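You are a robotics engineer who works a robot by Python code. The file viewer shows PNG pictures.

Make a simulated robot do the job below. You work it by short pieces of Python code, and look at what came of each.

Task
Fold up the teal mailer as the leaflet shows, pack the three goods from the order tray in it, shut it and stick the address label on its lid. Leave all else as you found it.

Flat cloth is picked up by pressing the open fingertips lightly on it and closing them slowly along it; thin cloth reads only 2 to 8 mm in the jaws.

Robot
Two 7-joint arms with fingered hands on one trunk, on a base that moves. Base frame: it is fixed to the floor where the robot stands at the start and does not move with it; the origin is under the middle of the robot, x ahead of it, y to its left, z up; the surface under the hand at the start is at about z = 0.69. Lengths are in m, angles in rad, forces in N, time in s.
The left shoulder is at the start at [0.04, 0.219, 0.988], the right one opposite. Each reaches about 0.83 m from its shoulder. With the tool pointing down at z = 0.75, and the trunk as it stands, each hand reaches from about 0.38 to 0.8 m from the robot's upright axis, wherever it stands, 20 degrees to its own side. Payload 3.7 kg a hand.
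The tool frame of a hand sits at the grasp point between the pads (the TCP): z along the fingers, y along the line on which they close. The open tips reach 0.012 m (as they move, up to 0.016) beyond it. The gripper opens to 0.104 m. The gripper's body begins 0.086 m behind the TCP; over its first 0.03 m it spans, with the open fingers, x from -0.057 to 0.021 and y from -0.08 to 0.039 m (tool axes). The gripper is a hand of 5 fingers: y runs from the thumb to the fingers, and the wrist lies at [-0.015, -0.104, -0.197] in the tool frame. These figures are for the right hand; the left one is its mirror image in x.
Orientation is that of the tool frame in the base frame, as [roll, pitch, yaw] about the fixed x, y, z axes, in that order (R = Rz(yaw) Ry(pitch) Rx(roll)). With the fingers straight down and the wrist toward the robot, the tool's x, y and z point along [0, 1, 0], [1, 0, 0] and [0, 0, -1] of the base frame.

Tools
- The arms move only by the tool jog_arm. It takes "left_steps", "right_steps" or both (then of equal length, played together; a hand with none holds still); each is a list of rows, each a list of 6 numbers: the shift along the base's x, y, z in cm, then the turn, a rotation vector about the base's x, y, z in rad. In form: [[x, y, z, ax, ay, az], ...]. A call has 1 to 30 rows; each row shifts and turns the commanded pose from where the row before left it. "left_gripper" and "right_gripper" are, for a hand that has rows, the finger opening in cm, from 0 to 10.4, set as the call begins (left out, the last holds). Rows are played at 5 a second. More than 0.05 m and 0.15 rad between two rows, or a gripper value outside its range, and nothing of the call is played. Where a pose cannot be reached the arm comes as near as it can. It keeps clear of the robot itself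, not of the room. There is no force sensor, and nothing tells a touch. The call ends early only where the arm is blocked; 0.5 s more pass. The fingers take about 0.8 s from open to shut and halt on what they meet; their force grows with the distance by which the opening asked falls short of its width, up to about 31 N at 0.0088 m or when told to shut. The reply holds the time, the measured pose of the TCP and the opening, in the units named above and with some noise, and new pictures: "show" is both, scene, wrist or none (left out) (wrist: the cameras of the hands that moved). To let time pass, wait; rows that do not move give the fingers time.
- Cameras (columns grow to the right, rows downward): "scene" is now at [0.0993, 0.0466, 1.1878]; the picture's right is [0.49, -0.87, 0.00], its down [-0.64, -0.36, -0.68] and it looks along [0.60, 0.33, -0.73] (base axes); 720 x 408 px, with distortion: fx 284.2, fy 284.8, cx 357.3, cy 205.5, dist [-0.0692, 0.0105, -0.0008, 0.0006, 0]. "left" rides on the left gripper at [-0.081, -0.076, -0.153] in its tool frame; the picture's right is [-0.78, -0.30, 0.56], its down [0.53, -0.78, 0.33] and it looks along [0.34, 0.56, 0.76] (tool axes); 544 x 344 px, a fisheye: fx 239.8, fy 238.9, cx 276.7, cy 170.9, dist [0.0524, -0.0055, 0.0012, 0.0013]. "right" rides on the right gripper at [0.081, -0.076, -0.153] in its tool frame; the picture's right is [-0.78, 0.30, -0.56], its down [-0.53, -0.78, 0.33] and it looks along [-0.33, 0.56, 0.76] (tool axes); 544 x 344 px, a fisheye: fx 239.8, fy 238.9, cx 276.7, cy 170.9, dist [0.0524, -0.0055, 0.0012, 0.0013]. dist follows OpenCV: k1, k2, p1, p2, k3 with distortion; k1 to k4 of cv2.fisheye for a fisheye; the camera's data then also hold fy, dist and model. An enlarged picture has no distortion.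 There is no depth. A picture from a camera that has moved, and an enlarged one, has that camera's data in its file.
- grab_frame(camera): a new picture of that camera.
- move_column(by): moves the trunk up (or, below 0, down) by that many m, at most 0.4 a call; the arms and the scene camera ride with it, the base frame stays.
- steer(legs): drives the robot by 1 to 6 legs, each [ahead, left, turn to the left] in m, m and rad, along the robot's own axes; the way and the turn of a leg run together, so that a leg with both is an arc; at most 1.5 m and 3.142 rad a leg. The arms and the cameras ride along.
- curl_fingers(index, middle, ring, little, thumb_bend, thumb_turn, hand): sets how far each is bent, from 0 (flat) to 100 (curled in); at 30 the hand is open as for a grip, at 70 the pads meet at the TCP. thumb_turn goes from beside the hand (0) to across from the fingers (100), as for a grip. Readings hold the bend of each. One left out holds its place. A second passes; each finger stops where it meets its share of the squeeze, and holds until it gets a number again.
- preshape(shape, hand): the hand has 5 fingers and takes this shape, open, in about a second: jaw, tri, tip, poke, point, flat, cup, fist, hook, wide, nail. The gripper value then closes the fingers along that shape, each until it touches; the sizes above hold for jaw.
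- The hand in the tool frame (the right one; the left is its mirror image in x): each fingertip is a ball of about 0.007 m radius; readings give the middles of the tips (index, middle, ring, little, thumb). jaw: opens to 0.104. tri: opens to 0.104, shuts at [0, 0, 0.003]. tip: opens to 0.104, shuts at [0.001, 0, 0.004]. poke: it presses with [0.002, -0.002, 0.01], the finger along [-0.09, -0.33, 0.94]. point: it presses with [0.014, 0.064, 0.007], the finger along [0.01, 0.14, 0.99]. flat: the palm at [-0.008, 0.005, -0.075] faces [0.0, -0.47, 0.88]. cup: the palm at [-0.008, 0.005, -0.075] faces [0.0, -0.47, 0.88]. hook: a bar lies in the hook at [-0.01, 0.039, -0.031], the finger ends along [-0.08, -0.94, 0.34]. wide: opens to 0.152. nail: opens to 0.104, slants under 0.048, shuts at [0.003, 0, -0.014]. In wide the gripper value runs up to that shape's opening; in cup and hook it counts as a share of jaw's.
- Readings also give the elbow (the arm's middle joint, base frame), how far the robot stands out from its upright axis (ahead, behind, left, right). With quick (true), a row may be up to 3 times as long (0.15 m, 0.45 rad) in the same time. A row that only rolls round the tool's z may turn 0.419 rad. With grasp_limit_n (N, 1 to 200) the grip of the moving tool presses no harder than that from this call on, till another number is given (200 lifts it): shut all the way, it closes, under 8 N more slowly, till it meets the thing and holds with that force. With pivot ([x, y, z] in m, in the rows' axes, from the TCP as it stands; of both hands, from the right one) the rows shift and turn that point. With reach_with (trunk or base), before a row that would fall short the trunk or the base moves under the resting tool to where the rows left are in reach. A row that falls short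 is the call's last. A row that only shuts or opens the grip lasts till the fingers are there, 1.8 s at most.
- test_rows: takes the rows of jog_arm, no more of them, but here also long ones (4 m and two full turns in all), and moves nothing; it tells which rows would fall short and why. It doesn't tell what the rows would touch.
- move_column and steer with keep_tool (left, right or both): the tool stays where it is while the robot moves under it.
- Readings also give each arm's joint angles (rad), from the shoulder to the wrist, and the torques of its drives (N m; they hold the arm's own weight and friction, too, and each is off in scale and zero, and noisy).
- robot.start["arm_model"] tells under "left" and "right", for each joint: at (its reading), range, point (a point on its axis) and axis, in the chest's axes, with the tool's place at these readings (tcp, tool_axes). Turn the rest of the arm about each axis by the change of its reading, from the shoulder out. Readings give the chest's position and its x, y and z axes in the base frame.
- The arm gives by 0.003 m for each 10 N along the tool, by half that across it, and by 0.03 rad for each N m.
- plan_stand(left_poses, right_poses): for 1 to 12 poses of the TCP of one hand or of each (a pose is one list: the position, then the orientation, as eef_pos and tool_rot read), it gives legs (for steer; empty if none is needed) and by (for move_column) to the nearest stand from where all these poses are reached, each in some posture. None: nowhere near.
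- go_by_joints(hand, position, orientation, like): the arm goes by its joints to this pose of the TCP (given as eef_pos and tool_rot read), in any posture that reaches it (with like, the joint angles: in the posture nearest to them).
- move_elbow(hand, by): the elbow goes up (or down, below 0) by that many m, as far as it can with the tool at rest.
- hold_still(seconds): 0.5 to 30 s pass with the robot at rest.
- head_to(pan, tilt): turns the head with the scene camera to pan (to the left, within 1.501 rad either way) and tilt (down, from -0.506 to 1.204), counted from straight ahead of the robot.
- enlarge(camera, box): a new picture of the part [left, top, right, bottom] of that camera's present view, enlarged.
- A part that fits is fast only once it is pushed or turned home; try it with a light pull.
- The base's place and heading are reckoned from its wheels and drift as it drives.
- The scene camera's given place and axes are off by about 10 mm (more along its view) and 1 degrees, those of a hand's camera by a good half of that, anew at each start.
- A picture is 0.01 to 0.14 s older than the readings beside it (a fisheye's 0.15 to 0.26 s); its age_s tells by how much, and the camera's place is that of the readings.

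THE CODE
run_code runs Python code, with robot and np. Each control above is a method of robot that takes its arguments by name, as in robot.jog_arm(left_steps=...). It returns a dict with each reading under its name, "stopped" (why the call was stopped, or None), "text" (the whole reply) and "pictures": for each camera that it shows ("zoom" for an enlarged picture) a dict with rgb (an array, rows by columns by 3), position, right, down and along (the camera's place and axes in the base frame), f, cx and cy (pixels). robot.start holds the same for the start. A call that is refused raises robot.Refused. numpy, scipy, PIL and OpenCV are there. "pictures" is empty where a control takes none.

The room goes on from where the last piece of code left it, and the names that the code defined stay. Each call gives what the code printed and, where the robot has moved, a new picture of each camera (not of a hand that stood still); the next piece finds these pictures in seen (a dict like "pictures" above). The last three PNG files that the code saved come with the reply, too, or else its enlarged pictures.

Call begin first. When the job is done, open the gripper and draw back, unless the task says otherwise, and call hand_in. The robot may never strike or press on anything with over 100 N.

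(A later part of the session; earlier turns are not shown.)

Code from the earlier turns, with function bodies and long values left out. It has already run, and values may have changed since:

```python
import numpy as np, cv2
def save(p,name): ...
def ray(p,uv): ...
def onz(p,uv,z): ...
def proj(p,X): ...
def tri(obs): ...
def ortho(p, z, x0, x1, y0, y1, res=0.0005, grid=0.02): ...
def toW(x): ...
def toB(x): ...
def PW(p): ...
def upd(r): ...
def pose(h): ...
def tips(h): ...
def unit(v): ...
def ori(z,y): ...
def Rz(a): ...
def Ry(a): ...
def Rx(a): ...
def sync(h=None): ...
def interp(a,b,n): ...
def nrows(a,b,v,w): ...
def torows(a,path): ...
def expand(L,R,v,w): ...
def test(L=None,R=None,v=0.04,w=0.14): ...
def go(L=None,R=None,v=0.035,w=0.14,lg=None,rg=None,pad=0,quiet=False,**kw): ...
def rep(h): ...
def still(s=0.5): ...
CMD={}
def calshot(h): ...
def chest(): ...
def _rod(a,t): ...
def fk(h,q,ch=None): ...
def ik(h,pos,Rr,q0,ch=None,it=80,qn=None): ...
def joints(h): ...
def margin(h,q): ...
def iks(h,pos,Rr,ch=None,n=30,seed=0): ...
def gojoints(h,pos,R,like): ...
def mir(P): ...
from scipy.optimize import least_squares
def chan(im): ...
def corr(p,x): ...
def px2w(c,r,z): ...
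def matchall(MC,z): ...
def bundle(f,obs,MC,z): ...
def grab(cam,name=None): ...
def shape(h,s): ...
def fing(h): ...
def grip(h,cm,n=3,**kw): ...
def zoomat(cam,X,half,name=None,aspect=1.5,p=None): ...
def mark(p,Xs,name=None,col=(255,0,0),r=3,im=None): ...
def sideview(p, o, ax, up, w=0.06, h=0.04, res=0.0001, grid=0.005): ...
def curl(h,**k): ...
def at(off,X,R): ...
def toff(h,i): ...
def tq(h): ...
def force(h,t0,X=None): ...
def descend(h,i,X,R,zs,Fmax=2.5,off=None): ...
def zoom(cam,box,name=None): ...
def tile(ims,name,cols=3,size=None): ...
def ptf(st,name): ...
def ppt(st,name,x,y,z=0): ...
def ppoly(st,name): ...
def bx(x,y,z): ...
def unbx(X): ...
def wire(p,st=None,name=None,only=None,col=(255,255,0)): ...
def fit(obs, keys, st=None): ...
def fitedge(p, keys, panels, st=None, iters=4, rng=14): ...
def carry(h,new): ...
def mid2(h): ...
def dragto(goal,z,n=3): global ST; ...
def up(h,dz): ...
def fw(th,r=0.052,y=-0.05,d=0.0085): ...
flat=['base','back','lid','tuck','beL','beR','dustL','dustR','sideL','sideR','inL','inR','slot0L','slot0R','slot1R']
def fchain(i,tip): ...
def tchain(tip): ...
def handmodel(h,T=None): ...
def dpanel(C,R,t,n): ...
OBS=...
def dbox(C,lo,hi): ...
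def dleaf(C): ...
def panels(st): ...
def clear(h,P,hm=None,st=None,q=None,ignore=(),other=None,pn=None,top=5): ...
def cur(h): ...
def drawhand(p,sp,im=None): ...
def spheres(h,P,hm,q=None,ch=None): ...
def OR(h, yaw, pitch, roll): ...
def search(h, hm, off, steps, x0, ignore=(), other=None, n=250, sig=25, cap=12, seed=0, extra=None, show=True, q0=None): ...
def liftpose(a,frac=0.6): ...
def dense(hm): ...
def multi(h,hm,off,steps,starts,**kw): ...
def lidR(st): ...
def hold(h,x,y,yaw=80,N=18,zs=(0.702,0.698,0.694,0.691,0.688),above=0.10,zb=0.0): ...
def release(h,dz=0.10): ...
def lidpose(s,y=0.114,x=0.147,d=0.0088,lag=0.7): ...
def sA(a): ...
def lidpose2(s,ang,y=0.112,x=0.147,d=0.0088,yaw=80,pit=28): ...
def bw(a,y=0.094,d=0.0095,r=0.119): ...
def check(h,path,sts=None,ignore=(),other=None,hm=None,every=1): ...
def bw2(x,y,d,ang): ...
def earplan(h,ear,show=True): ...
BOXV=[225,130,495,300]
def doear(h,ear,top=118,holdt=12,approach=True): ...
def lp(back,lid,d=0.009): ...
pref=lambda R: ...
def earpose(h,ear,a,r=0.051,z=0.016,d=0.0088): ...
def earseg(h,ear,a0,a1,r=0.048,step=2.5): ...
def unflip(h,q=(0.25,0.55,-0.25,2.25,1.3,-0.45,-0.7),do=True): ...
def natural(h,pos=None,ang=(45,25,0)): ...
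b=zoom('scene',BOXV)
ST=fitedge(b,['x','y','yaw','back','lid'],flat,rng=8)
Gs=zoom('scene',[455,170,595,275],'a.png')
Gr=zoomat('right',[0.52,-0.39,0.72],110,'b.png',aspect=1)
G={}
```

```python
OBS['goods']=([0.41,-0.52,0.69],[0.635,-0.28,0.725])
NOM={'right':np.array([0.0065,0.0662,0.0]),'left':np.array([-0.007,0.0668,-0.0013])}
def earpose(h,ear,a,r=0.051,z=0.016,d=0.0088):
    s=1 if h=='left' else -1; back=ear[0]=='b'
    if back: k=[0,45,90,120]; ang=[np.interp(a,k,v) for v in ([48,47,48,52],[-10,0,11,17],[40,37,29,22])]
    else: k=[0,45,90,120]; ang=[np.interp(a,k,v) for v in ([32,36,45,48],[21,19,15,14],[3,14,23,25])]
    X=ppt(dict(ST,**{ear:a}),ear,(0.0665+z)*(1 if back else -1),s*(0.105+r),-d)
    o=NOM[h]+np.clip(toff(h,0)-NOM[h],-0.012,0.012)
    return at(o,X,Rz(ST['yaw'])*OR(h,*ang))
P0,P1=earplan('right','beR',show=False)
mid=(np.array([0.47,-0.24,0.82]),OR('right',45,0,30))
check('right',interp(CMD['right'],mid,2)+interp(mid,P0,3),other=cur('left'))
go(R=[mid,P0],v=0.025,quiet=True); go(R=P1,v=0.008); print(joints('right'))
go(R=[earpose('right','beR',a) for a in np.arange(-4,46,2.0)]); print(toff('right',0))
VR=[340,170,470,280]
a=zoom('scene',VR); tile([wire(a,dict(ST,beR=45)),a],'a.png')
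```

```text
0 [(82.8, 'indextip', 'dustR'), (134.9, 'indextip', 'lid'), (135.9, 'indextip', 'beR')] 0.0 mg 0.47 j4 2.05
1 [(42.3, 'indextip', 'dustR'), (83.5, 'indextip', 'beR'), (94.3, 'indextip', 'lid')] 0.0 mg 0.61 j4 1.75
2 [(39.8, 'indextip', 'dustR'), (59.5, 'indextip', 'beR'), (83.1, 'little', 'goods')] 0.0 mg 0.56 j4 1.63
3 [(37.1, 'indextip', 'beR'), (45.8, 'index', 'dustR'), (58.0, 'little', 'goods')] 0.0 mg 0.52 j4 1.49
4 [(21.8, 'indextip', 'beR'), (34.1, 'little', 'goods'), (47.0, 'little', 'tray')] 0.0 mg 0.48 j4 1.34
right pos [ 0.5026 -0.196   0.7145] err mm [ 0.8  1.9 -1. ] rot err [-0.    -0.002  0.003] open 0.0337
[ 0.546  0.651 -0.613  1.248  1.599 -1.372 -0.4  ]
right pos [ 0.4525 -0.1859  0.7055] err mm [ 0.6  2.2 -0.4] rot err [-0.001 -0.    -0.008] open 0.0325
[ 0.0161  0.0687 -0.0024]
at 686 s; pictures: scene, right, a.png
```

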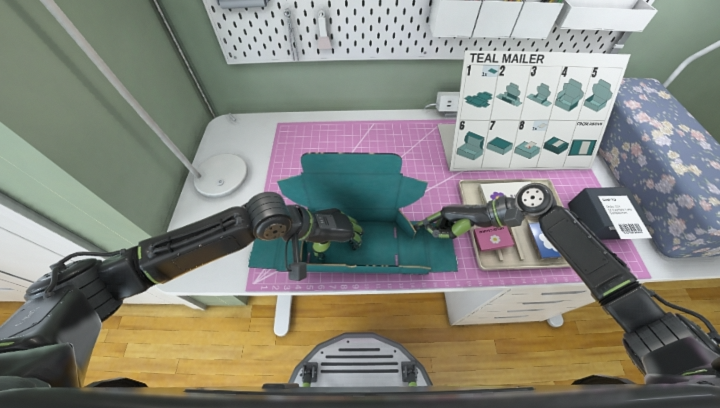

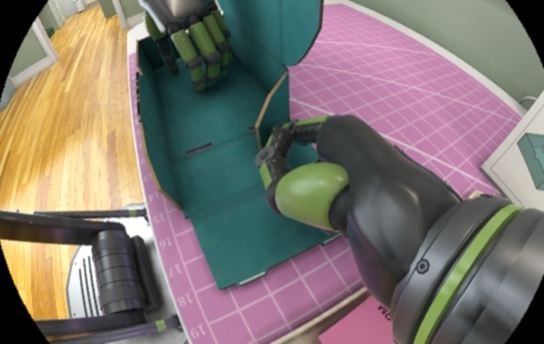

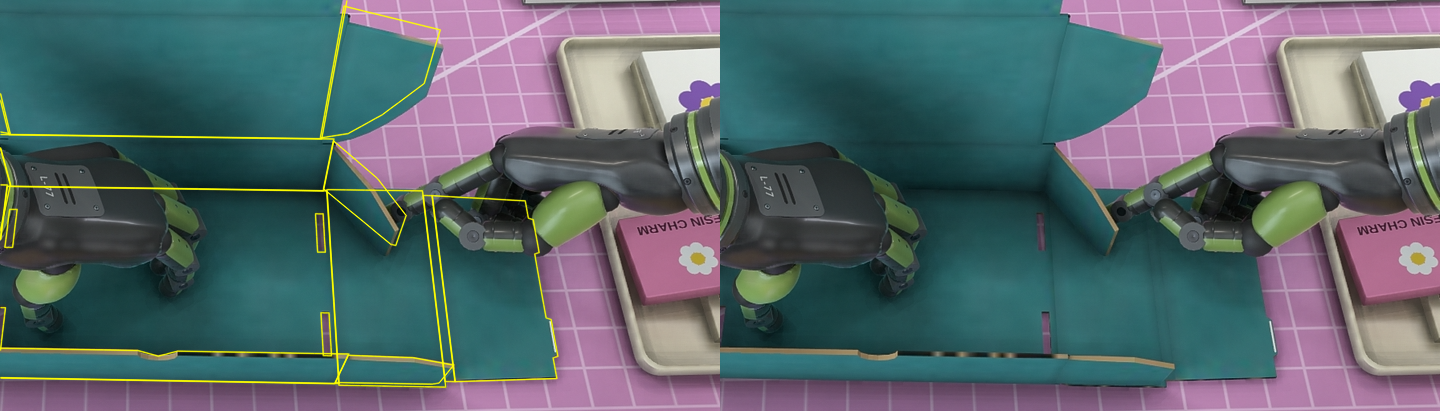

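```python
ims=[]
for a0,a1 in ((44,65),(65,85),(85,100),(100,110)):
    earseg('right','beR',a0,a1,r=0.046)
    if a1>70: ims.append(wire(zoom('scene',VR),dict(ST,beR=a1),only=['beR','back','base']))
still(8); earseg('right','beR',110,70,step=6,r=0.046); go(R=(CMD['right'][0]+[0,-0.02,0.025],CMD['right'][1]),v=0.015); print(joints('right'))
b=zoom('scene',VR); ims.append(wire(b,dict(ST,beR=90),only=['beR','back','base'])); tile(ims,'a.png',cols=2)
```

```text
65 tip [ 0.0234 -0.132   0.0171] [ 0.0202  0.0633 -0.001 ]
85 tip [ 0.019  -0.1146  0.0168] [0.022  0.0616 0.0003]
100 tip [ 0.0204 -0.1023  0.0189] [0.022  0.0616 0.0003]
110 tip [ 0.0193 -0.0938  0.0178] [0.022  0.0616 0.0003]
70 tip [ 0.0263 -0.1254  0.0205] [ 0.0217  0.0627 -0.0005]
right pos [ 0.4528 -0.1913  0.7189] err mm [-0.7  1.2  0.3] rot err [ 0.003 -0.003 -0.003] open 0.0288
[ 0.188  0.803 -0.44   1.618  1.696 -1.086 -0.578]
at 703 s; pictures: scene, right, a.png
```

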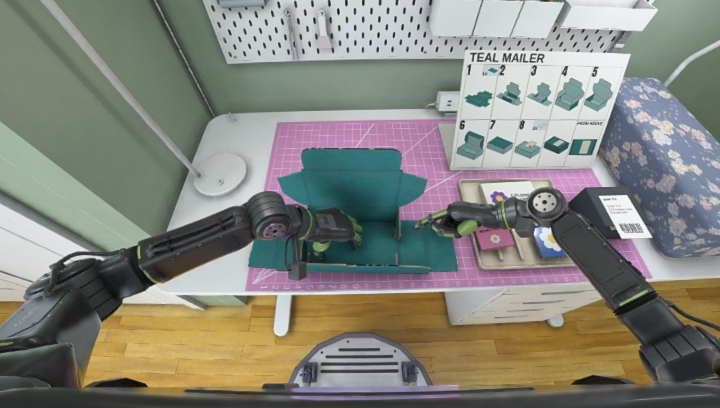

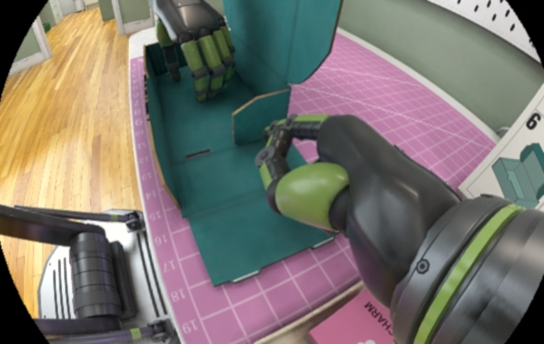

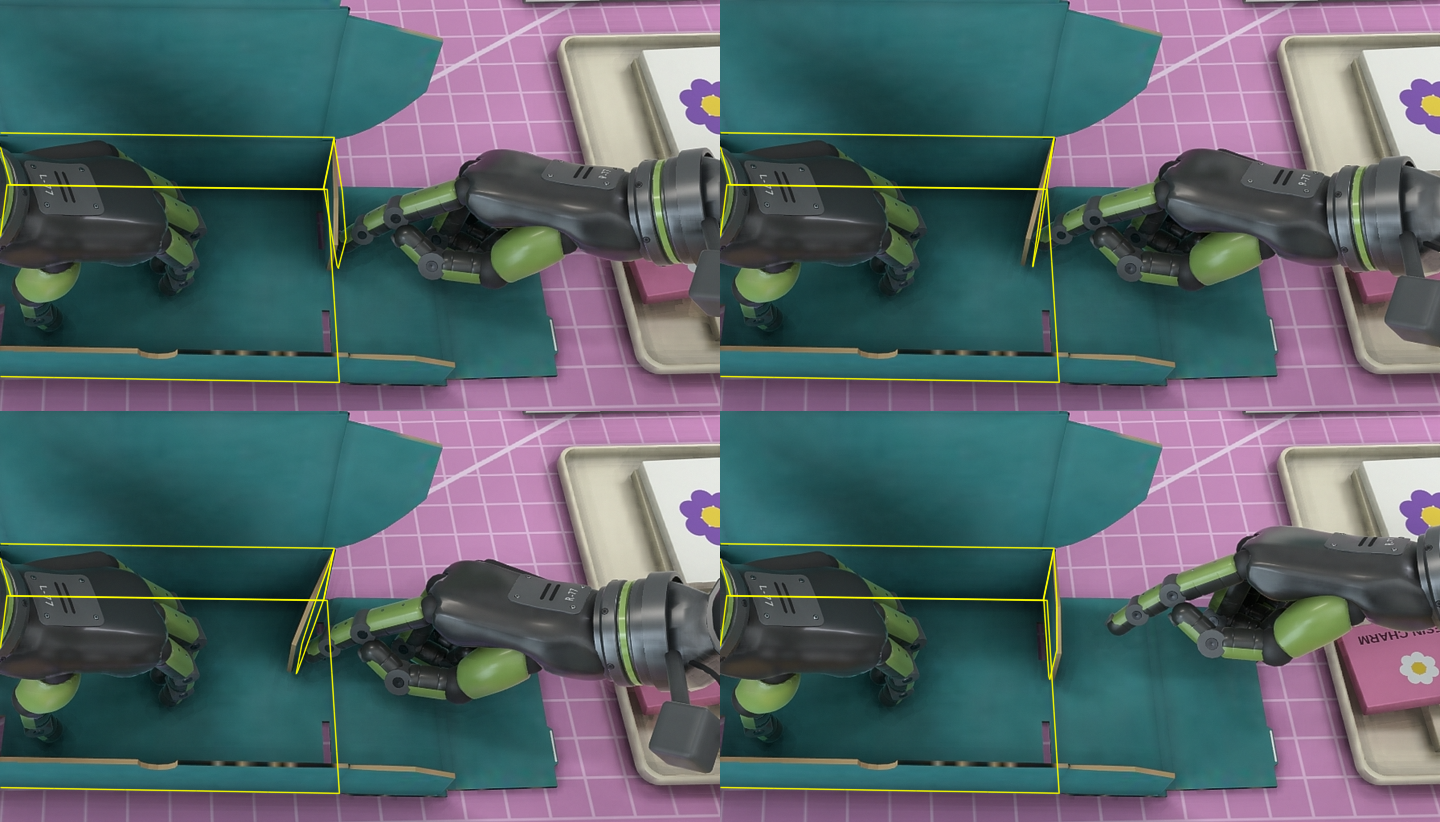

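```python
ST['beR']=88
go(R=(CMD['right'][0]+[-0.02,-0.02,0.06],CMD['right'][1]),v=0.02); curl('right',index=24)
P0,P1=earplan('right','feR')
```

```text
right pos [ 0.4354 -0.2093  0.7772] err mm [ 1.9  3.2 -1.4] rot err [ 0.003 -0.003 -0.003] open 0.0288
right fingers open 0.0337 bend [25.0, 100.0, 100.0, 100.0, 100.0, 81.0] tips [[0.0073, 0.066, -0.0002], [-0.0085, -0.0072, -0.0583], [-0.0255, -0.0099, -0.0632], [-0.0366, -0.0102, -0.067], [0.023, 0.0362, -0.0351]]
0 [(63.4, 'little', 'goods'), (67.0, 'indextip', 'feR'), (72.7, 'indextip', 'beR')] 0.0 mg 0.5 j4 2.01
1 [(41.6, 'indextip', 'feR'), (56.9, 'little', 'goods'), (66.3, 'indextip', 'inR')] 0.0 mg 0.34 j4 2.17
2 [(21.4, 'indextip', 'feR'), (55.9, 'indextip', 'inR'), (56.5, 'indextip', 'stripR')] 0.0 mg 0.24 j4 2.28
3 [(23.3, 'indextip', 'feR'), (47.6, 'indextip', 'table'), (51.1, 'indextip', 'inR')] 0.0 mg 0.2 j4 2.31
4 [(13.5, 'indextip', 'feR'), (34.2, 'indextip', 'table'), (37.9, 'indextip', 'sideR')] 0.0 mg 0.23 j4 2.28
5 [(10.5, 'indextip', 'feR'), (20.9, 'indextip', 'table'), (25.8, 'indextip', 'sideR')] 0.0 mg 0.27 j4 2.24
6 [(7.6, 'indextip', 'table'), (11.5, 'indextip', 'feR'), (16.3, 'indextip', 'sideR')] 0.0 mg 0.31 j4 2.21
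0 [(2.7, 'index', 'feR'), (8.5, 'indextip', 'table'), (9.2, 'indextip', 'sideR')] 0.0 mg 0.31 j4 2.2
1 [(2.7, 'index', 'feR'), (7.8, 'indextip', 'sideR'), (9.5, 'indextip', 'table')] 0.0 mg 0.35 j4 2.16
2 [(3.0, 'index', 'feR'), (8.9, 'indextip', 'sideR'), (10.6, 'indextip', 'table')] 0.0 mg 0.4 j4 2.12
3 [(3.6, 'index', 'feR'), (9.8, 'indextip', 'sideR'), (11.5, 'indextip', 'table')] 0.0 mg 0.45 j4 2.07
4 [(4.2, 'index', 'feR'), (10.6, 'indextip', 'sideR'), (12.3, 'indextip', 'table')] 0.0 mg 0.5 j4 2.01
5 [(5.1, 'index', 'feR'), (11.1, 'indextip', 'sideR'), (12.8, 'indextip', 'table')] 0.0 mg 0.56 j4 1.96
6 [(6.1, 'index', 'feR'), (11.5, 'indextip', 'sideR'), (12.4, 'indextip', 'base')] 0.0 mg 0.61 j4 1.9
7 [(6.9, 'index', 'feR'), (10.8, 'index', 'beR'), (11.5, 'indextip', 'base')] 0.0 mg 0.63 j4 1.88
8 [(7.5, 'index', 'feR'), (11.3, 'indextip', 'base'), (13.0, 'indextip', 'table')] 0.0 mg 0.64 j4 1.87
every row is in reach
right fingertips at the last pose, as now bent (base frame): [[0.365, 0.583, 0.711], [0.352, 0.493, 0.738], [0.365, 0.482, 0.735], [0.375, 0.476, 0.735], [0.344, 0.55, 0.742]]
at 705 s; pictures: scene, right
```

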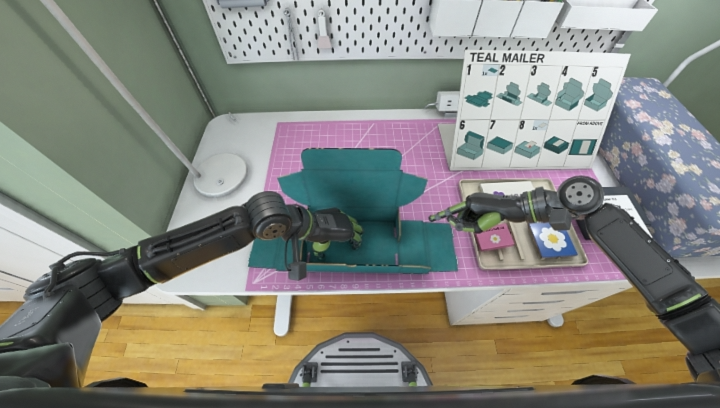

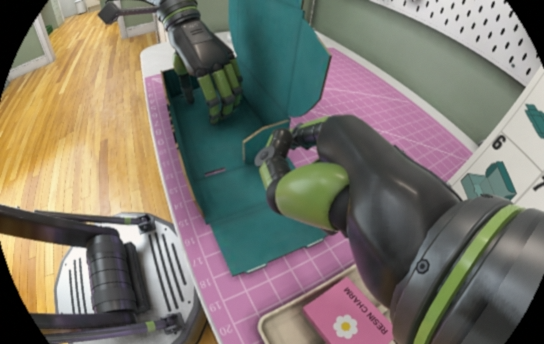

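```python
go(R=P0,v=0.02,quiet=True); go(R=P1,v=0.008); print(joints('right'))
go(R=[earpose('right','feR',a) for a in np.arange(-4,31,2.0)]); print(toff('right',0))
VR=[340,190,470,300]; ims=[]
for a0,a1 in ((30,55),(55,80),(80,100),(100,111)):
    earseg('right','feR',a0,a1,r=0.047)
    if a1>70: ims.append(wire(zoom('scene',VR),dict(ST,feR=a1),only=['feR','front','base']))
still(8); earseg('right','feR',111,70,step=6,r=0.047); go(R=(CMD['right'][0]+[0,-0.02,0.04],CMD['right'][1]),v=0.015); print(joints('right'))
b=zoom('scene',VR); ims.append(wire(b,dict(ST,feR=90),only=['feR','front','base'])); tile(ims,'a.png',cols=2)
```

```text
right pos [ 0.3197 -0.1776  0.6826] err mm [-0.   2.3 -0.3] rot err [ 0.001 -0.005 -0.003] open 0.0335
[-0.815  0.613 -0.129  2.201  0.693 -0.278 -0.372]
right pos [ 0.3617 -0.179   0.6856] err mm [ 2.7  1.6 -0.8] rot err [-0.002 -0.005 -0.   ] open 0.0345
[ 0.0004  0.0619 -0.0005]
55 tip [-0.0335 -0.1385  0.0165] [-0.0002  0.0613  0.0011]
80 tip [-0.0214 -0.1202  0.0194] [0.001  0.062  0.0012]
100 tip [-0.0179 -0.1057  0.0206] [0.001  0.062  0.0012]
111 tip [-0.0204 -0.0947  0.0194] [0.001  0.062  0.0012]
70 tip [-0.0249 -0.126   0.019 ] [0.001  0.062  0.0012]
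right pos [ 0.3865 -0.1746  0.7342] err mm [ 1.2  1.6 -0.6] rot err [ 0.005 -0.002  0.   ] open 0.0352
[-0.248  1.084 -0.422  2.093  1.503 -0.422 -0.471]
at 733 s; pictures: scene, right, a.png
```

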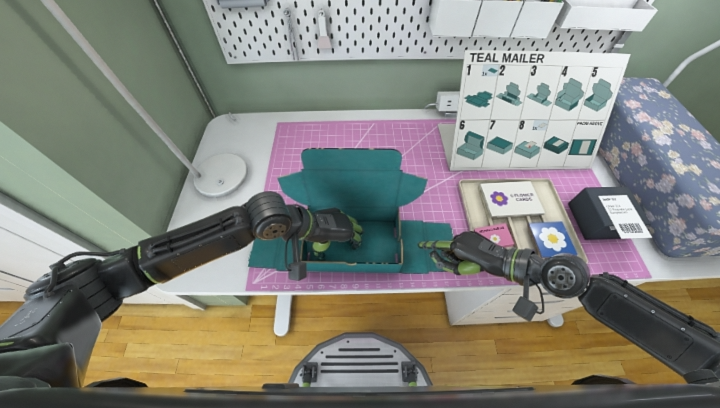

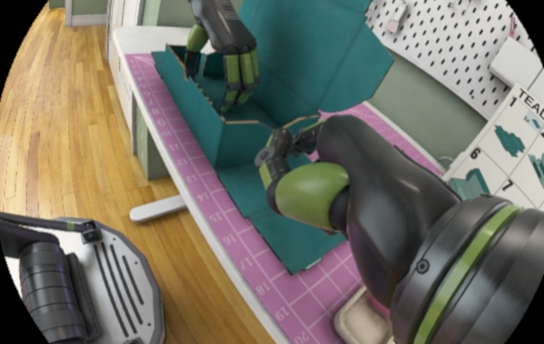

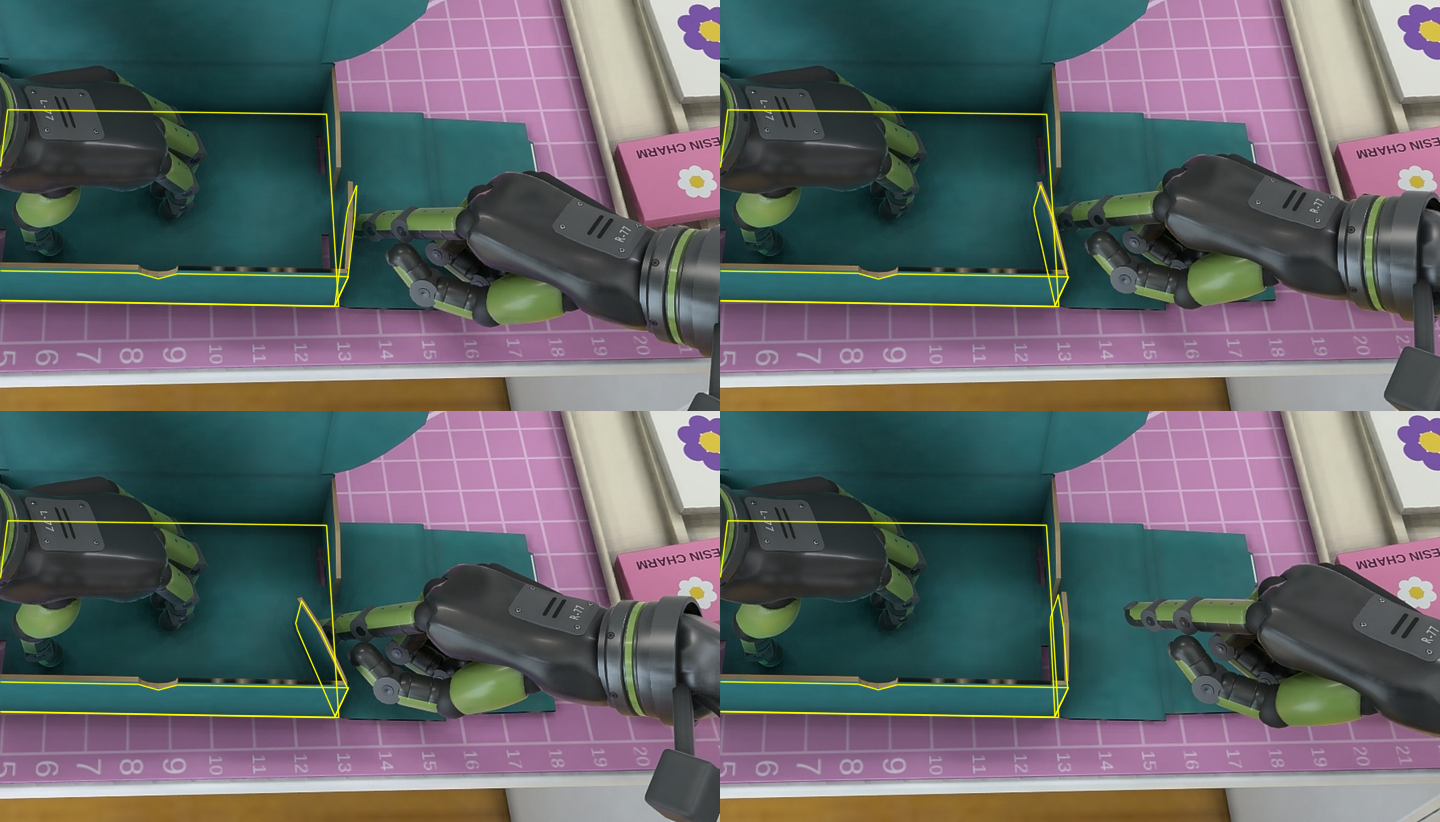

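```python
ST.update(feR=88,front=87.5,back=88.5)
go(R=[(CMD['right'][0]+[0,-0.02,0.05],CMD['right'][1]),([0.38,-0.25,0.84],OR('right',70,10,5))],v=0.025); print(joints('right'))
shape('right','nail'); grip('right',3.0); curl('right',index=100,middle=100,ring=100,little=100)
p,R=CMD['left']; go(L=([p[0],p[1],0.722],R),v=0.008)
RL=OR('left',84,0,0); go(L=(bx(-0.025,0.005,0.028),RL),v=0.01,w=0.05)
print(clear('left',pose('left'),top=3))
c0=[c for c in clear('left',CMD['left'],top=10) if c[2]=='front'][0][0]/1000
go(L=(CMD['left'][0]+[-(c0+ST['x']-0.390),0,0],RL),v=0.005); go(L=(CMD['left'][0]+[0.025,0,0],RL),v=0.01)
b=zoom('scene',[225,150,495,330]); ST=fitedge(b,['x','y','yaw'],flat,st=dict(ST,x=0.39,yaw=0),rng=20,iters=6); wire(b,name='a.png')
```

```text
right pos [ 0.3817 -0.2487  0.8381] err mm [ 1.7  1.3 -1.9] rot err [ 0.007 -0.006  0.001] open 0.0352
[-0.361  1.435  0.01   2.168  1.99  -0.808 -0.962]
right nail open 0.0923 bend [31.0, 94.0, 96.0, 97.0, 33.0, 95.0] tips [[0.0005, 0.0595, 0.0012], [-0.0088, -0.0043, -0.0487], [-0.0256, -0.0078, -0.057], [-0.0371, -0.0076, -0.0629], [0.0034, -0.0561, 0.0027]]
right nail open 0.0299 bend [71.0, 93.0, 95.0, 96.0, 50.0, 100.0] tips [[0.0019, 0.0229, -0.0138], [-0.0095, -0.0043, -0.047], [-0.0247, -0.0065, -0.0551], [-0.0367, -0.0078, -0.0624], [0.0022, -0.0218, -0.0149]]
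right fingers open 0.0145 bend [90.0, 100.0, 100.0, 100.0, 50.0, 100.0] tips [[0.0048, -0.0075, -0.0412], [-0.009, -0.0072, -0.0574], [-0.0255, -0.0094, -0.0618], [-0.0366, -0.0089, -0.0669], [0.0014, -0.0223, -0.0149]]
left pos [0.4435 0.046  0.7218] err mm [ 0.3 -0.6 -0.2] rot err [ 0.003 -0.002  0.001] open 0.0597
left pos [0.435  0.0171 0.7214] err mm [-0.4  0.   0.7] rot err [0.002 0.001 0.   ] open 0.0597
[(16.5, 'indextip', 'base'), (18.2, 'indextip', 'table'), (22.7, 'thumb', 'front')]
left pos [0.3428 0.0158 0.721 ] err mm [ 0.4 -1.3  0.3] rot err [ 0.001 -0.001  0.   ] open 0.0597
left pos [0.3683 0.0149 0.7222] err mm [ 1.  -2.2  1.5] rot err [0.    0.001 0.   ] open 0.0597
{'x': 0.3979, 'y': 0.014, 'yaw': 1.6} n 194 med px 1.0
at 748 s; pictures: scene, right, left, a.png
```

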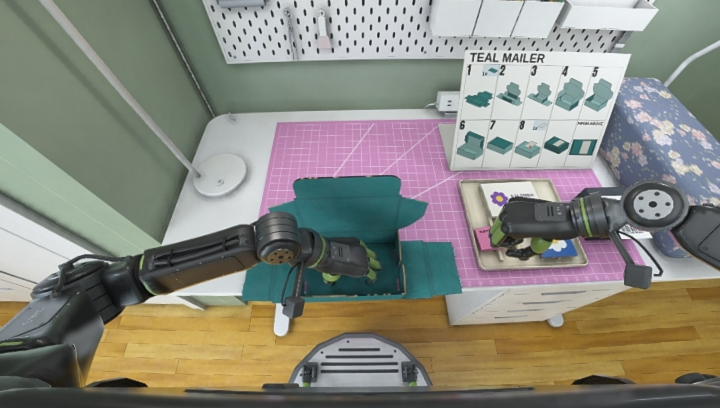

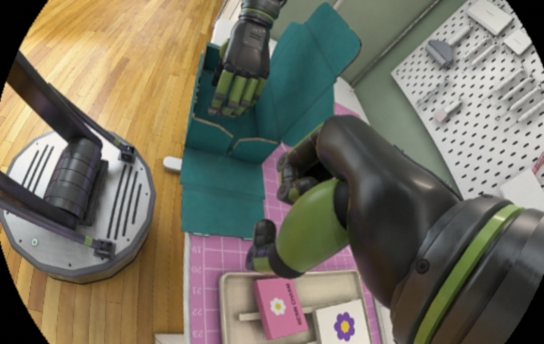

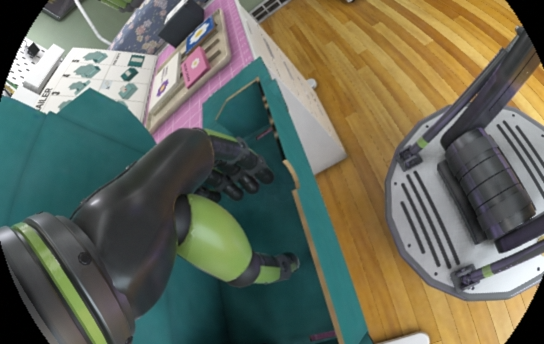

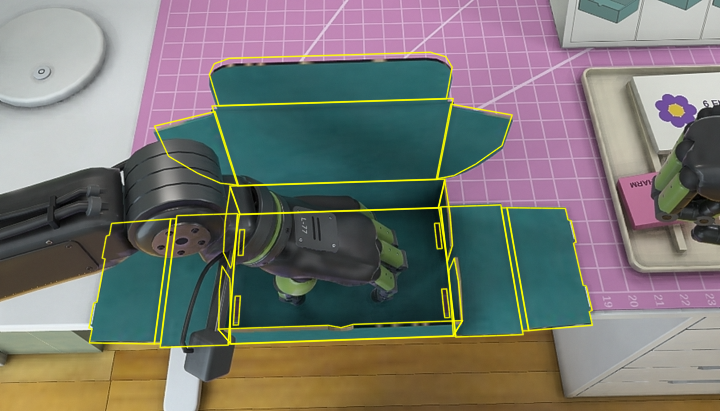

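```python
print(onz(b,[[600,311],[715,307],[5,331],[85,328]],0.690))
go(L=(bx(-0.025,-0.02,0.028),OR('left',97,0,0)),v=0.01,w=0.05,quiet=True)
c0=[c for c in clear('left',CMD['left'],top=10) if c[2]=='front'][0]; print(c0)
go(L=(CMD['left'][0]+[-(c0[0]/1000+0.019),0,0],CMD['left'][1]),v=0.004); go(L=(CMD['left'][0]+[0.025,0,0],CMD['left'][1]),v=0.01)
b=zoom('scene',[225,150,495,330]); ST=fitedge(b,['x','y','yaw','back'],flat,st=dict(ST,x=0.386,yaw=-1),rng=20,iters=6); wire(b,name='a.png')
print(ppt(ST,'inR',-0.061,-0.239))
```

```text
[[ 0.3575 -0.2381  0.69  ]
 [ 0.3606 -0.3504  0.69  ]
 [ 0.342   0.3354  0.69  ]
 [ 0.3444  0.259   0.69  ]]
(17.7, 'index', 'front')
left pos [ 0.3374 -0.0083  0.7189] err mm [ 0.6 -1.6 -1.8] rot err [-0.001 -0.001  0.   ] open 0.0597
left pos [ 0.3626 -0.0071  0.7205] err mm [ 0.8 -0.4 -0.2] rot err [ 0.    -0.001 -0.002] open 0.0597
{'x': 0.3857, 'y': 0.0105, 'yaw': -1.1, 'back': 90.0} n 191 med px 0.51
[ 0.3202 -0.2273  0.6927]
at 753 s; pictures: scene, left, a.png
```

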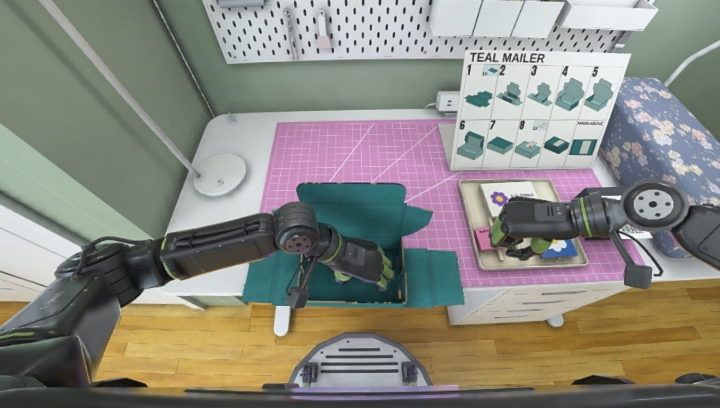

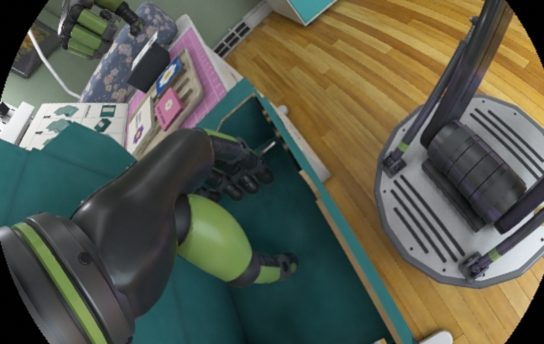

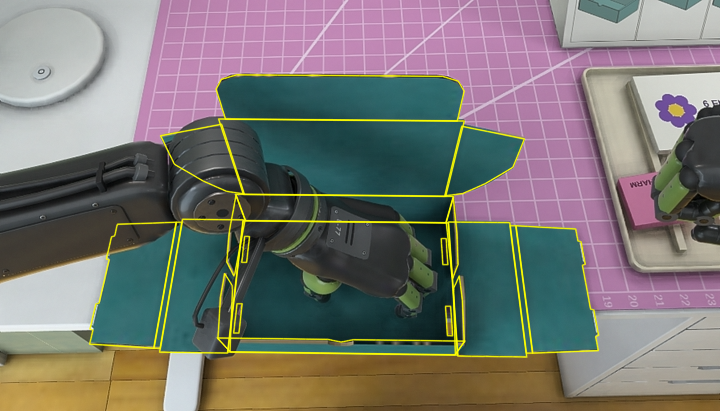

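```python
OBS['table']=([0.354,-0.95,0.66],[0.98,0.5,0.692])
t0L=hold('left',-0.013,0.04,70,N=15,above=0.03)
off=toff('right',4); hm=dense(handmodel('right'))
def sideS(n,t1,t23=None,base=None):
    t23=0.84*t1 if t23 is None else t23; return dict(base or ST,**{'side'+n:t1,'strip'+n:t23*0.52,'in'+n:t23*0.48})
def flapthumb(h,s,x=-0.044,yy=0.228,d=0.009,pit=25,yaw=88):
    sg=1 if h=='left' else -1; n='L' if sg>0 else 'R'
    return at(toff(h,4) if h not in TH else TH[h],ppt(s,'in'+n,x,sg*yy,-d),Rz(ST['yaw'])*OR(h,yaw,pit,0))
TH={'right':off}
Pin=flapthumb('right',ST,d=0.013); Pout=flapthumb('right',ST,yy=0.255,d=0.013); Pup=(Pout[0]+[0,0,0.07],Pout[1])
check('right',interp(CMD['right'],Pup,3)+interp(Pup,Pout,3)+interp(Pout,Pin,2),other=cur('left'))
A=range(0,61,10); check('right',[flapthumb('right',sideS('R',a),x=min(0,-0.044+max(0,a-10)*0.001)) for a in A],[sideS('R',a) for a in A],ignore=[('thumbtip','inR')],other=cur('left'))
print(test(R=[Pup,Pout,Pin]+[flapthumb('right',sideS('R',a)) for a in A]))
```

```text
hold left 0.698 [-2.1  2.1 18.8] [ 1.  -2.5 10.4]
0 [(96.5, 'thumb', 'goods'), (98.3, 'ring', 'dustR'), (103.0, 'thumb', 'tray')] 0.0 mg 0.39 j4 2.13
1 [(74.6, 'thumb', 'tray'), (75.6, 'thumb', 'goods'), (77.2, 'thumb', 'table')] 0.0 mg 0.47 j4 2.05
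2 [(44.3, 'thumb', 'table'), (49.6, 'thumbtip', 'inR'), (55.5, 'thumb', 'tray')] 0.0 mg 0.57 j4 1.95
3 [(23.6, 'thumb', 'table'), (27.6, 'thumbtip', 'inR'), (46.9, 'thumb', 'tray')] 0.0 mg 0.63 j4 1.88
4 [(8.1, 'thumbtip', 'inR'), (10.1, 'thumb', 'table'), (36.1, 'little', 'tray')] 0.0 mg 0.7 j4 1.81
5 [(9.1, 'middle', 'inR'), (9.6, 'thumbtip', 'table'), (20.6, 'littletip', 'tray')] 0.0 mg 0.78 j4 1.73
6 [(4.5, 'thumbtip', 'inR'), (9.3, 'thumbtip', 'table'), (29.2, 'middle', 'stripR')] 0.0 mg 0.76 j4 1.76
7 [(4.5, 'thumbtip', 'inR'), (9.1, 'thumbtip', 'table'), (19.2, 'middle', 'stripR')] 0.0 mg 0.73 j4 1.78
0 [(7.5, 'thumb', 'inR'), (9.1, 'thumbtip', 'table'), (22.4, 'middle', 'stripR')] 0.0 mg 0.72 j4 1.79
1 [(12.1, 'middle', 'inR'), (13.5, 'thumb', 'table'), (36.9, 'middle', 'stripR')] 0.0 mg 0.63 j4 1.89
2 [(9.2, 'middle', 'inR'), (32.4, 'thumb', 'table'), (42.8, 'thumbtip', 'stripR')] 0.0 mg 0.56 j4 1.95
3 [(5.6, 'middle', 'inR'), (42.8, 'thumbtip', 'stripR'), (48.7, 'little', 'dustR')] 0.0 mg 0.5 j4 2.01
4 [(5.0, 'middle', 'inR'), (30.0, 'little', 'dustR'), (42.8, 'thumbtip', 'stripR')] 0.0 mg 0.45 j4 2.06
5 [(7.7, 'middle', 'inR'), (18.3, 'little', 'dustR'), (39.2, 'little', 'lid')] 0.0 mg 0.43 j4 2.08
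6 [(12.1, 'middle', 'inR'), (14.2, 'little', 'dustR'), (18.3, 'little', 'lid')] 0.0 mg 0.41 j4 2.1
every row is in reach
right fingertips at the last pose, as now bent (base frame): [[0.27, 0.519, 0.85], [0.285, 0.519, 0.848], [0.302, 0.516, 0.853], [0.313, 0.516, 0.857], [0.274, 0.521, 0.804]]
at 757 s; pictures: scene, left
```

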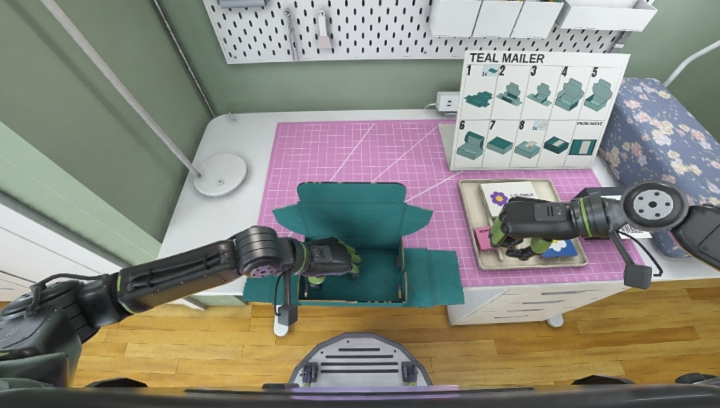

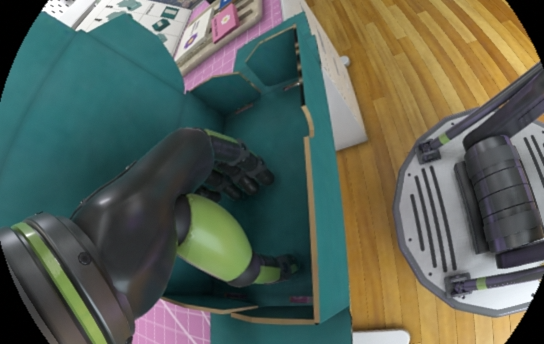

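```python
go(R=Pup,v=0.025); go(R=Pout,v=0.012); go(R=Pin,v=0.008); still(); t0R=tq('right')
def fth(h,t1,t23=None): 
    n='L' if h=='left' else 'R'
    return flapthumb(h,sideS(n,t1,t23),x=min(-0.03,-0.044+max(0,t1-8)*0.001),pit=25+min(t1,30)/6)
go(R=[fth('right',a) for a in np.arange(0,30.1,1.5)]); print(force('right',t0R))
VS=[330,190,500,320]
a=zoom('scene',VS); c=zoomat('right',tips('right')[4],110,aspect=1); tile([wire(a,sideS('R',30)),wire(c,sideS('R',30),only=['sideR','inR','stripR'])],'a.png')
```

```text
right pos [ 0.3397 -0.2142  0.7438] err mm [-0.   3.1 -1.8] rot err [ 0.004 -0.003 -0.003] open 0.0318
right pos [ 0.3392 -0.2141  0.6725] err mm [-0.5  3.1 -3.1] rot err [ 0.004 -0.001 -0.002] open 0.0318
right pos [ 0.3414 -0.1894  0.6728] err mm [ 1.2  0.8 -2.8] rot err [ 0.002 -0.001 -0.002] open 0.0318
right pos [ 0.3557 -0.1651  0.7622] err mm [ 1.   0.7 -1.2] rot err [ 0.005 -0.001 -0.006] open 0.0325
[-1.2433 -0.7482 -0.0868]
at 766 s; pictures: scene, right, a.png
```

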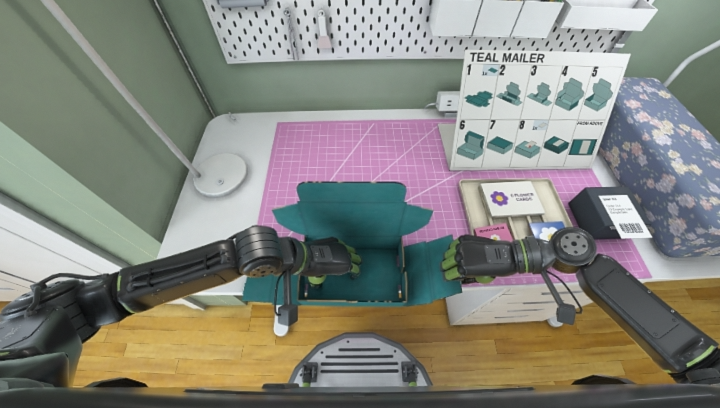

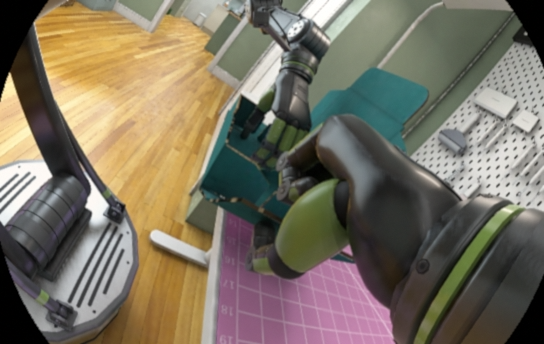

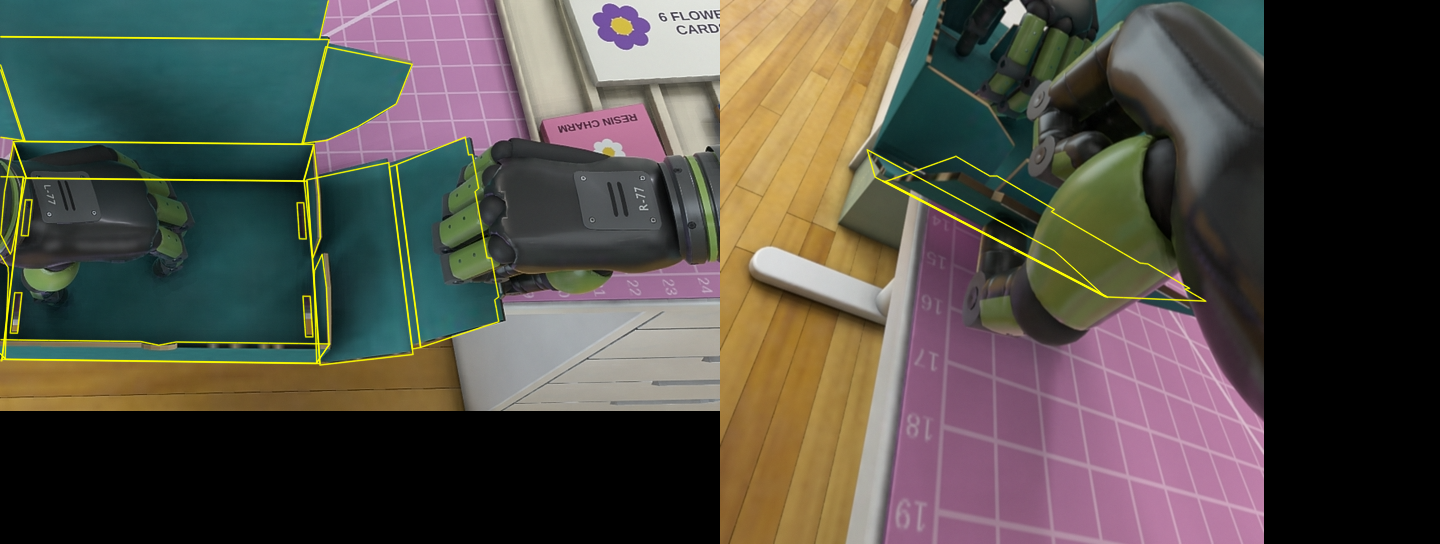

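```python
def fitside(n,obs,t1,t23):
    def f(v):
        s=sideS(n,v[0],v[1]); out=[]
        for p,uv,nm,x,y in obs:
            d=ray(p,uv)[0]; w=ppt(s,nm,x,y)-p['position']; out.append((w-d*(w@d))*1000)
        return np.concatenate(out)
    r=least_squares(f,[t1,t23]); print(np.round(r.x,1),np.round(np.linalg.norm(r.fun.reshape(-1,3),axis=1),1)); return r.x
x=fitside('R',[(a,[389,159],'sideR',.0675,-.1715),(a,[414,351],'sideR',-.0675,-.1715),(a,[471,140],'inR',.061,-.239),(a,[505,318],'inR',-.061,-.239),(c,[185,196],'inR',-.061,-.239)],30,20)
tile([wire(a,sideS('R',*x)),wire(c,sideS('R',*x),only=['sideR','inR','stripR'])],'a.png')
```

```text
[27.9 17.2] [3.1 2.4 3.5 5.  8.7]
at 766 s; pictures: a.png
```

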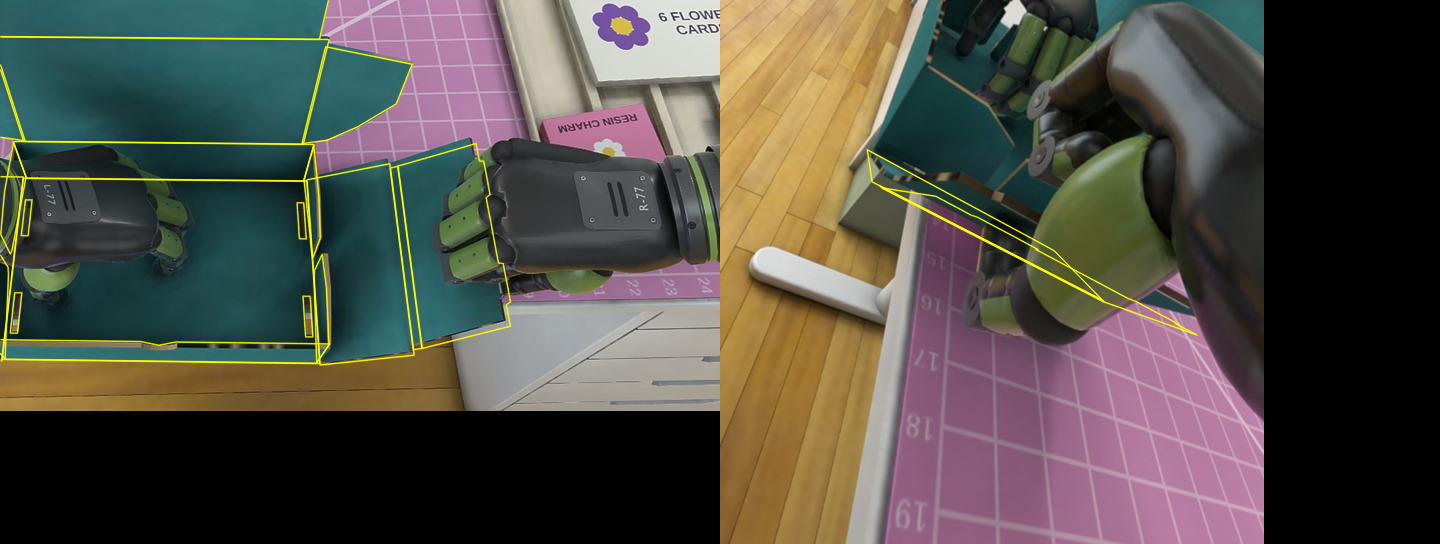

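```python
x=fitside('R',[(a,[389,159],'sideR',.0675,-.1715),(a,[414,351],'sideR',-.0675,-.1715),(a,[471,140],'inR',.061,-.239),(a,[505,318],'inR',-.061,-.239)],30,20)
path=[fth('right',t,np.interp(t,[30,36,62],[25,23,34])) for t in np.arange(31,62.1,1.5)]
go(R=path); print(force('right',t0R))
a=zoom('scene',VS); c=zoomat('right',tips('right')[4],110,aspect=1); s=sideS('R',62,34); tile([wire(a,s),wire(c,s,only=['sideR','inR','stripR']),a,c],'a.png',cols=2)
```

```text
[31.9 16.5] [2.  2.2 0.9 2.7]
right pos [ 0.3562 -0.1086  0.803 ] err mm [ 0.4 -1.6 -0.9] rot err [ 0.004 -0.001 -0.004] open 0.0321
[-3.0339 -5.7952  1.602 ]
at 771 s; pictures: scene, right, a.png
```

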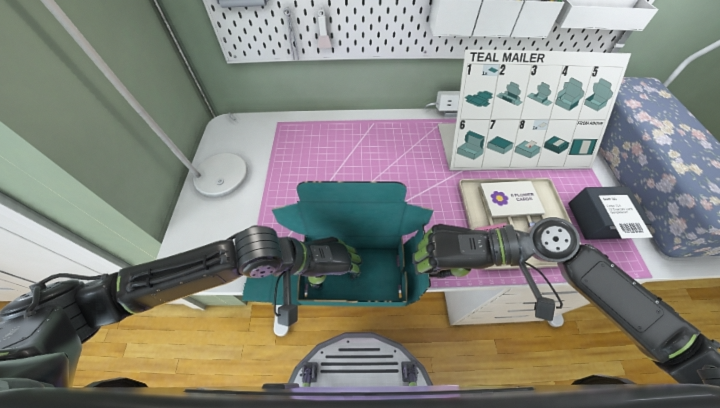

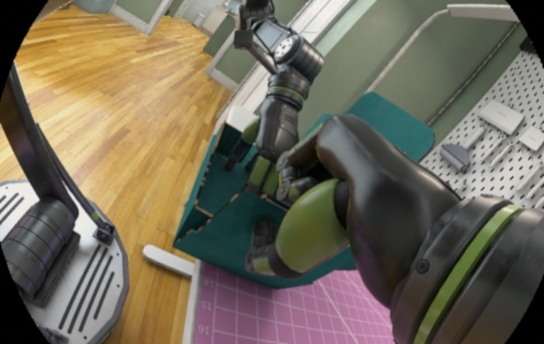

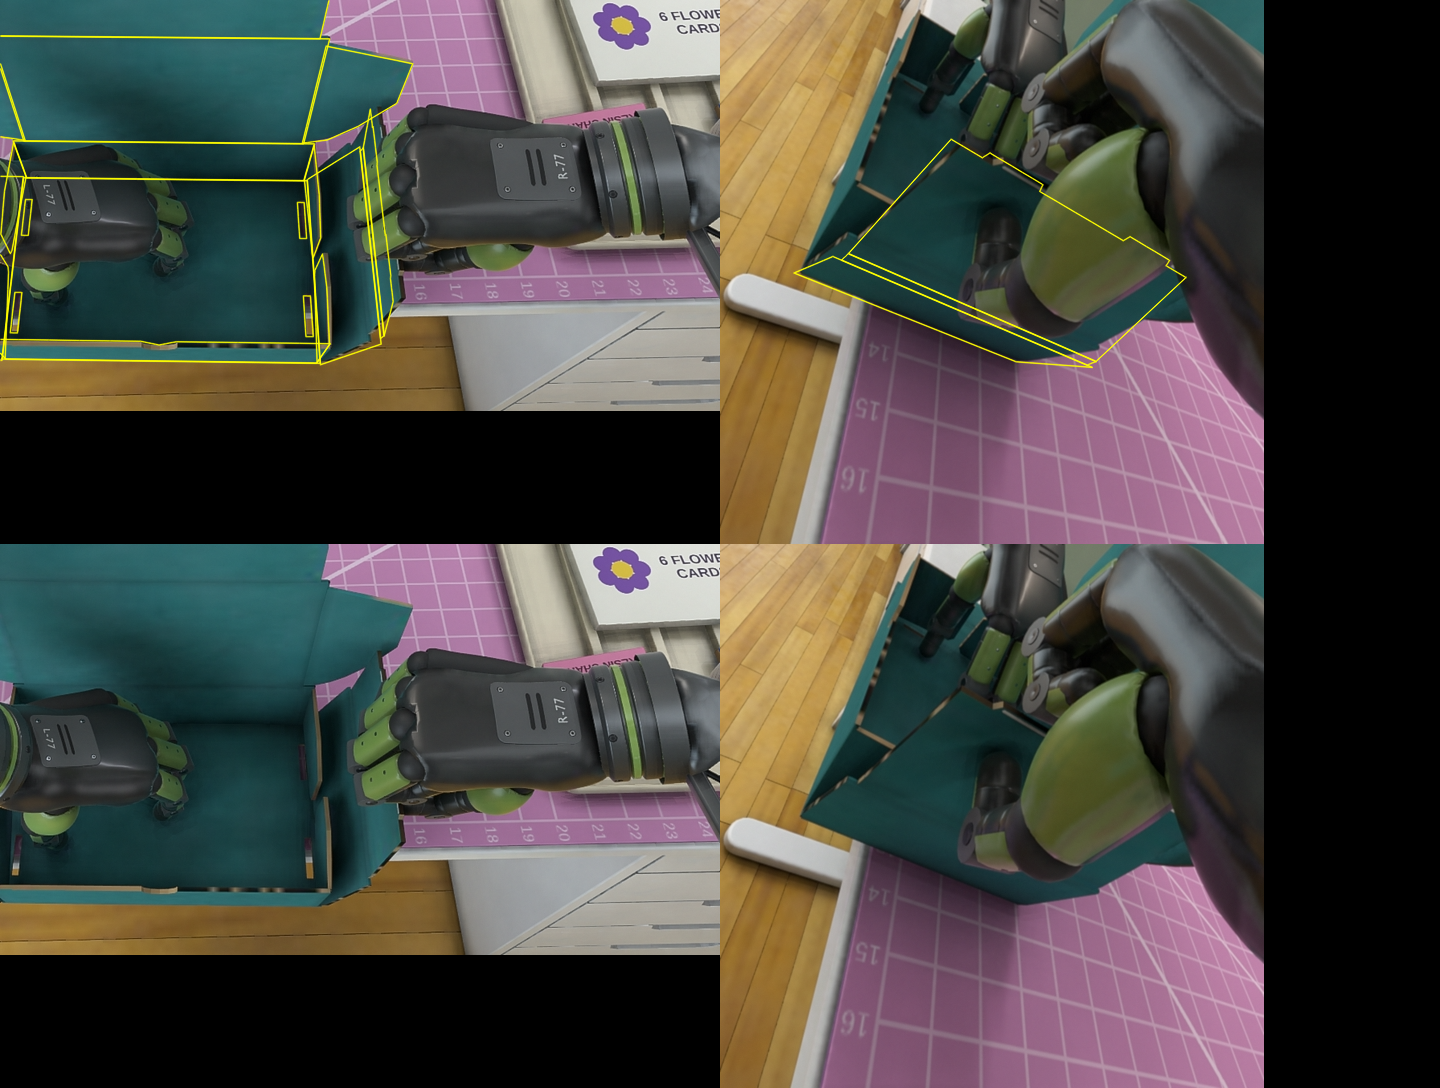

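```python
x=fitside('R',[(a,[352,130],'sideR',.0675,-.1715),(a,[382,108],'inR',.061,-.239),(c,[247,141],'inR',-.061,-.239),(c,[128,236],'sideR',-.0675,-.1715),(c,[379,349],'sideR',.0675,-.1715)],70,17)
s=sideS('R',*x); print(clear('right',pose('right'),st=s,top=5)); R_,t_=ptf(s,'inR'); print(R_.inv().apply(tips('right')[4]-t_))
tile([wire(a,s),wire(c,s,only=['sideR','inR','stripR','base'])],'a.png')
```

```text
[69.7 13.4] [10.   1.4  3.8  2.1  2.6]
[(2.2, 'thumbtip', 'inR'), (39.5, 'thumbtip', 'stripR'), (44.7, 'palm', 'dustR'), (45.4, 'thumbtip', 'sideR'), (54.5, 'little', 'lid')]
[-0.0302 -0.2243 -0.0107]
at 771 s; pictures: a.png
```

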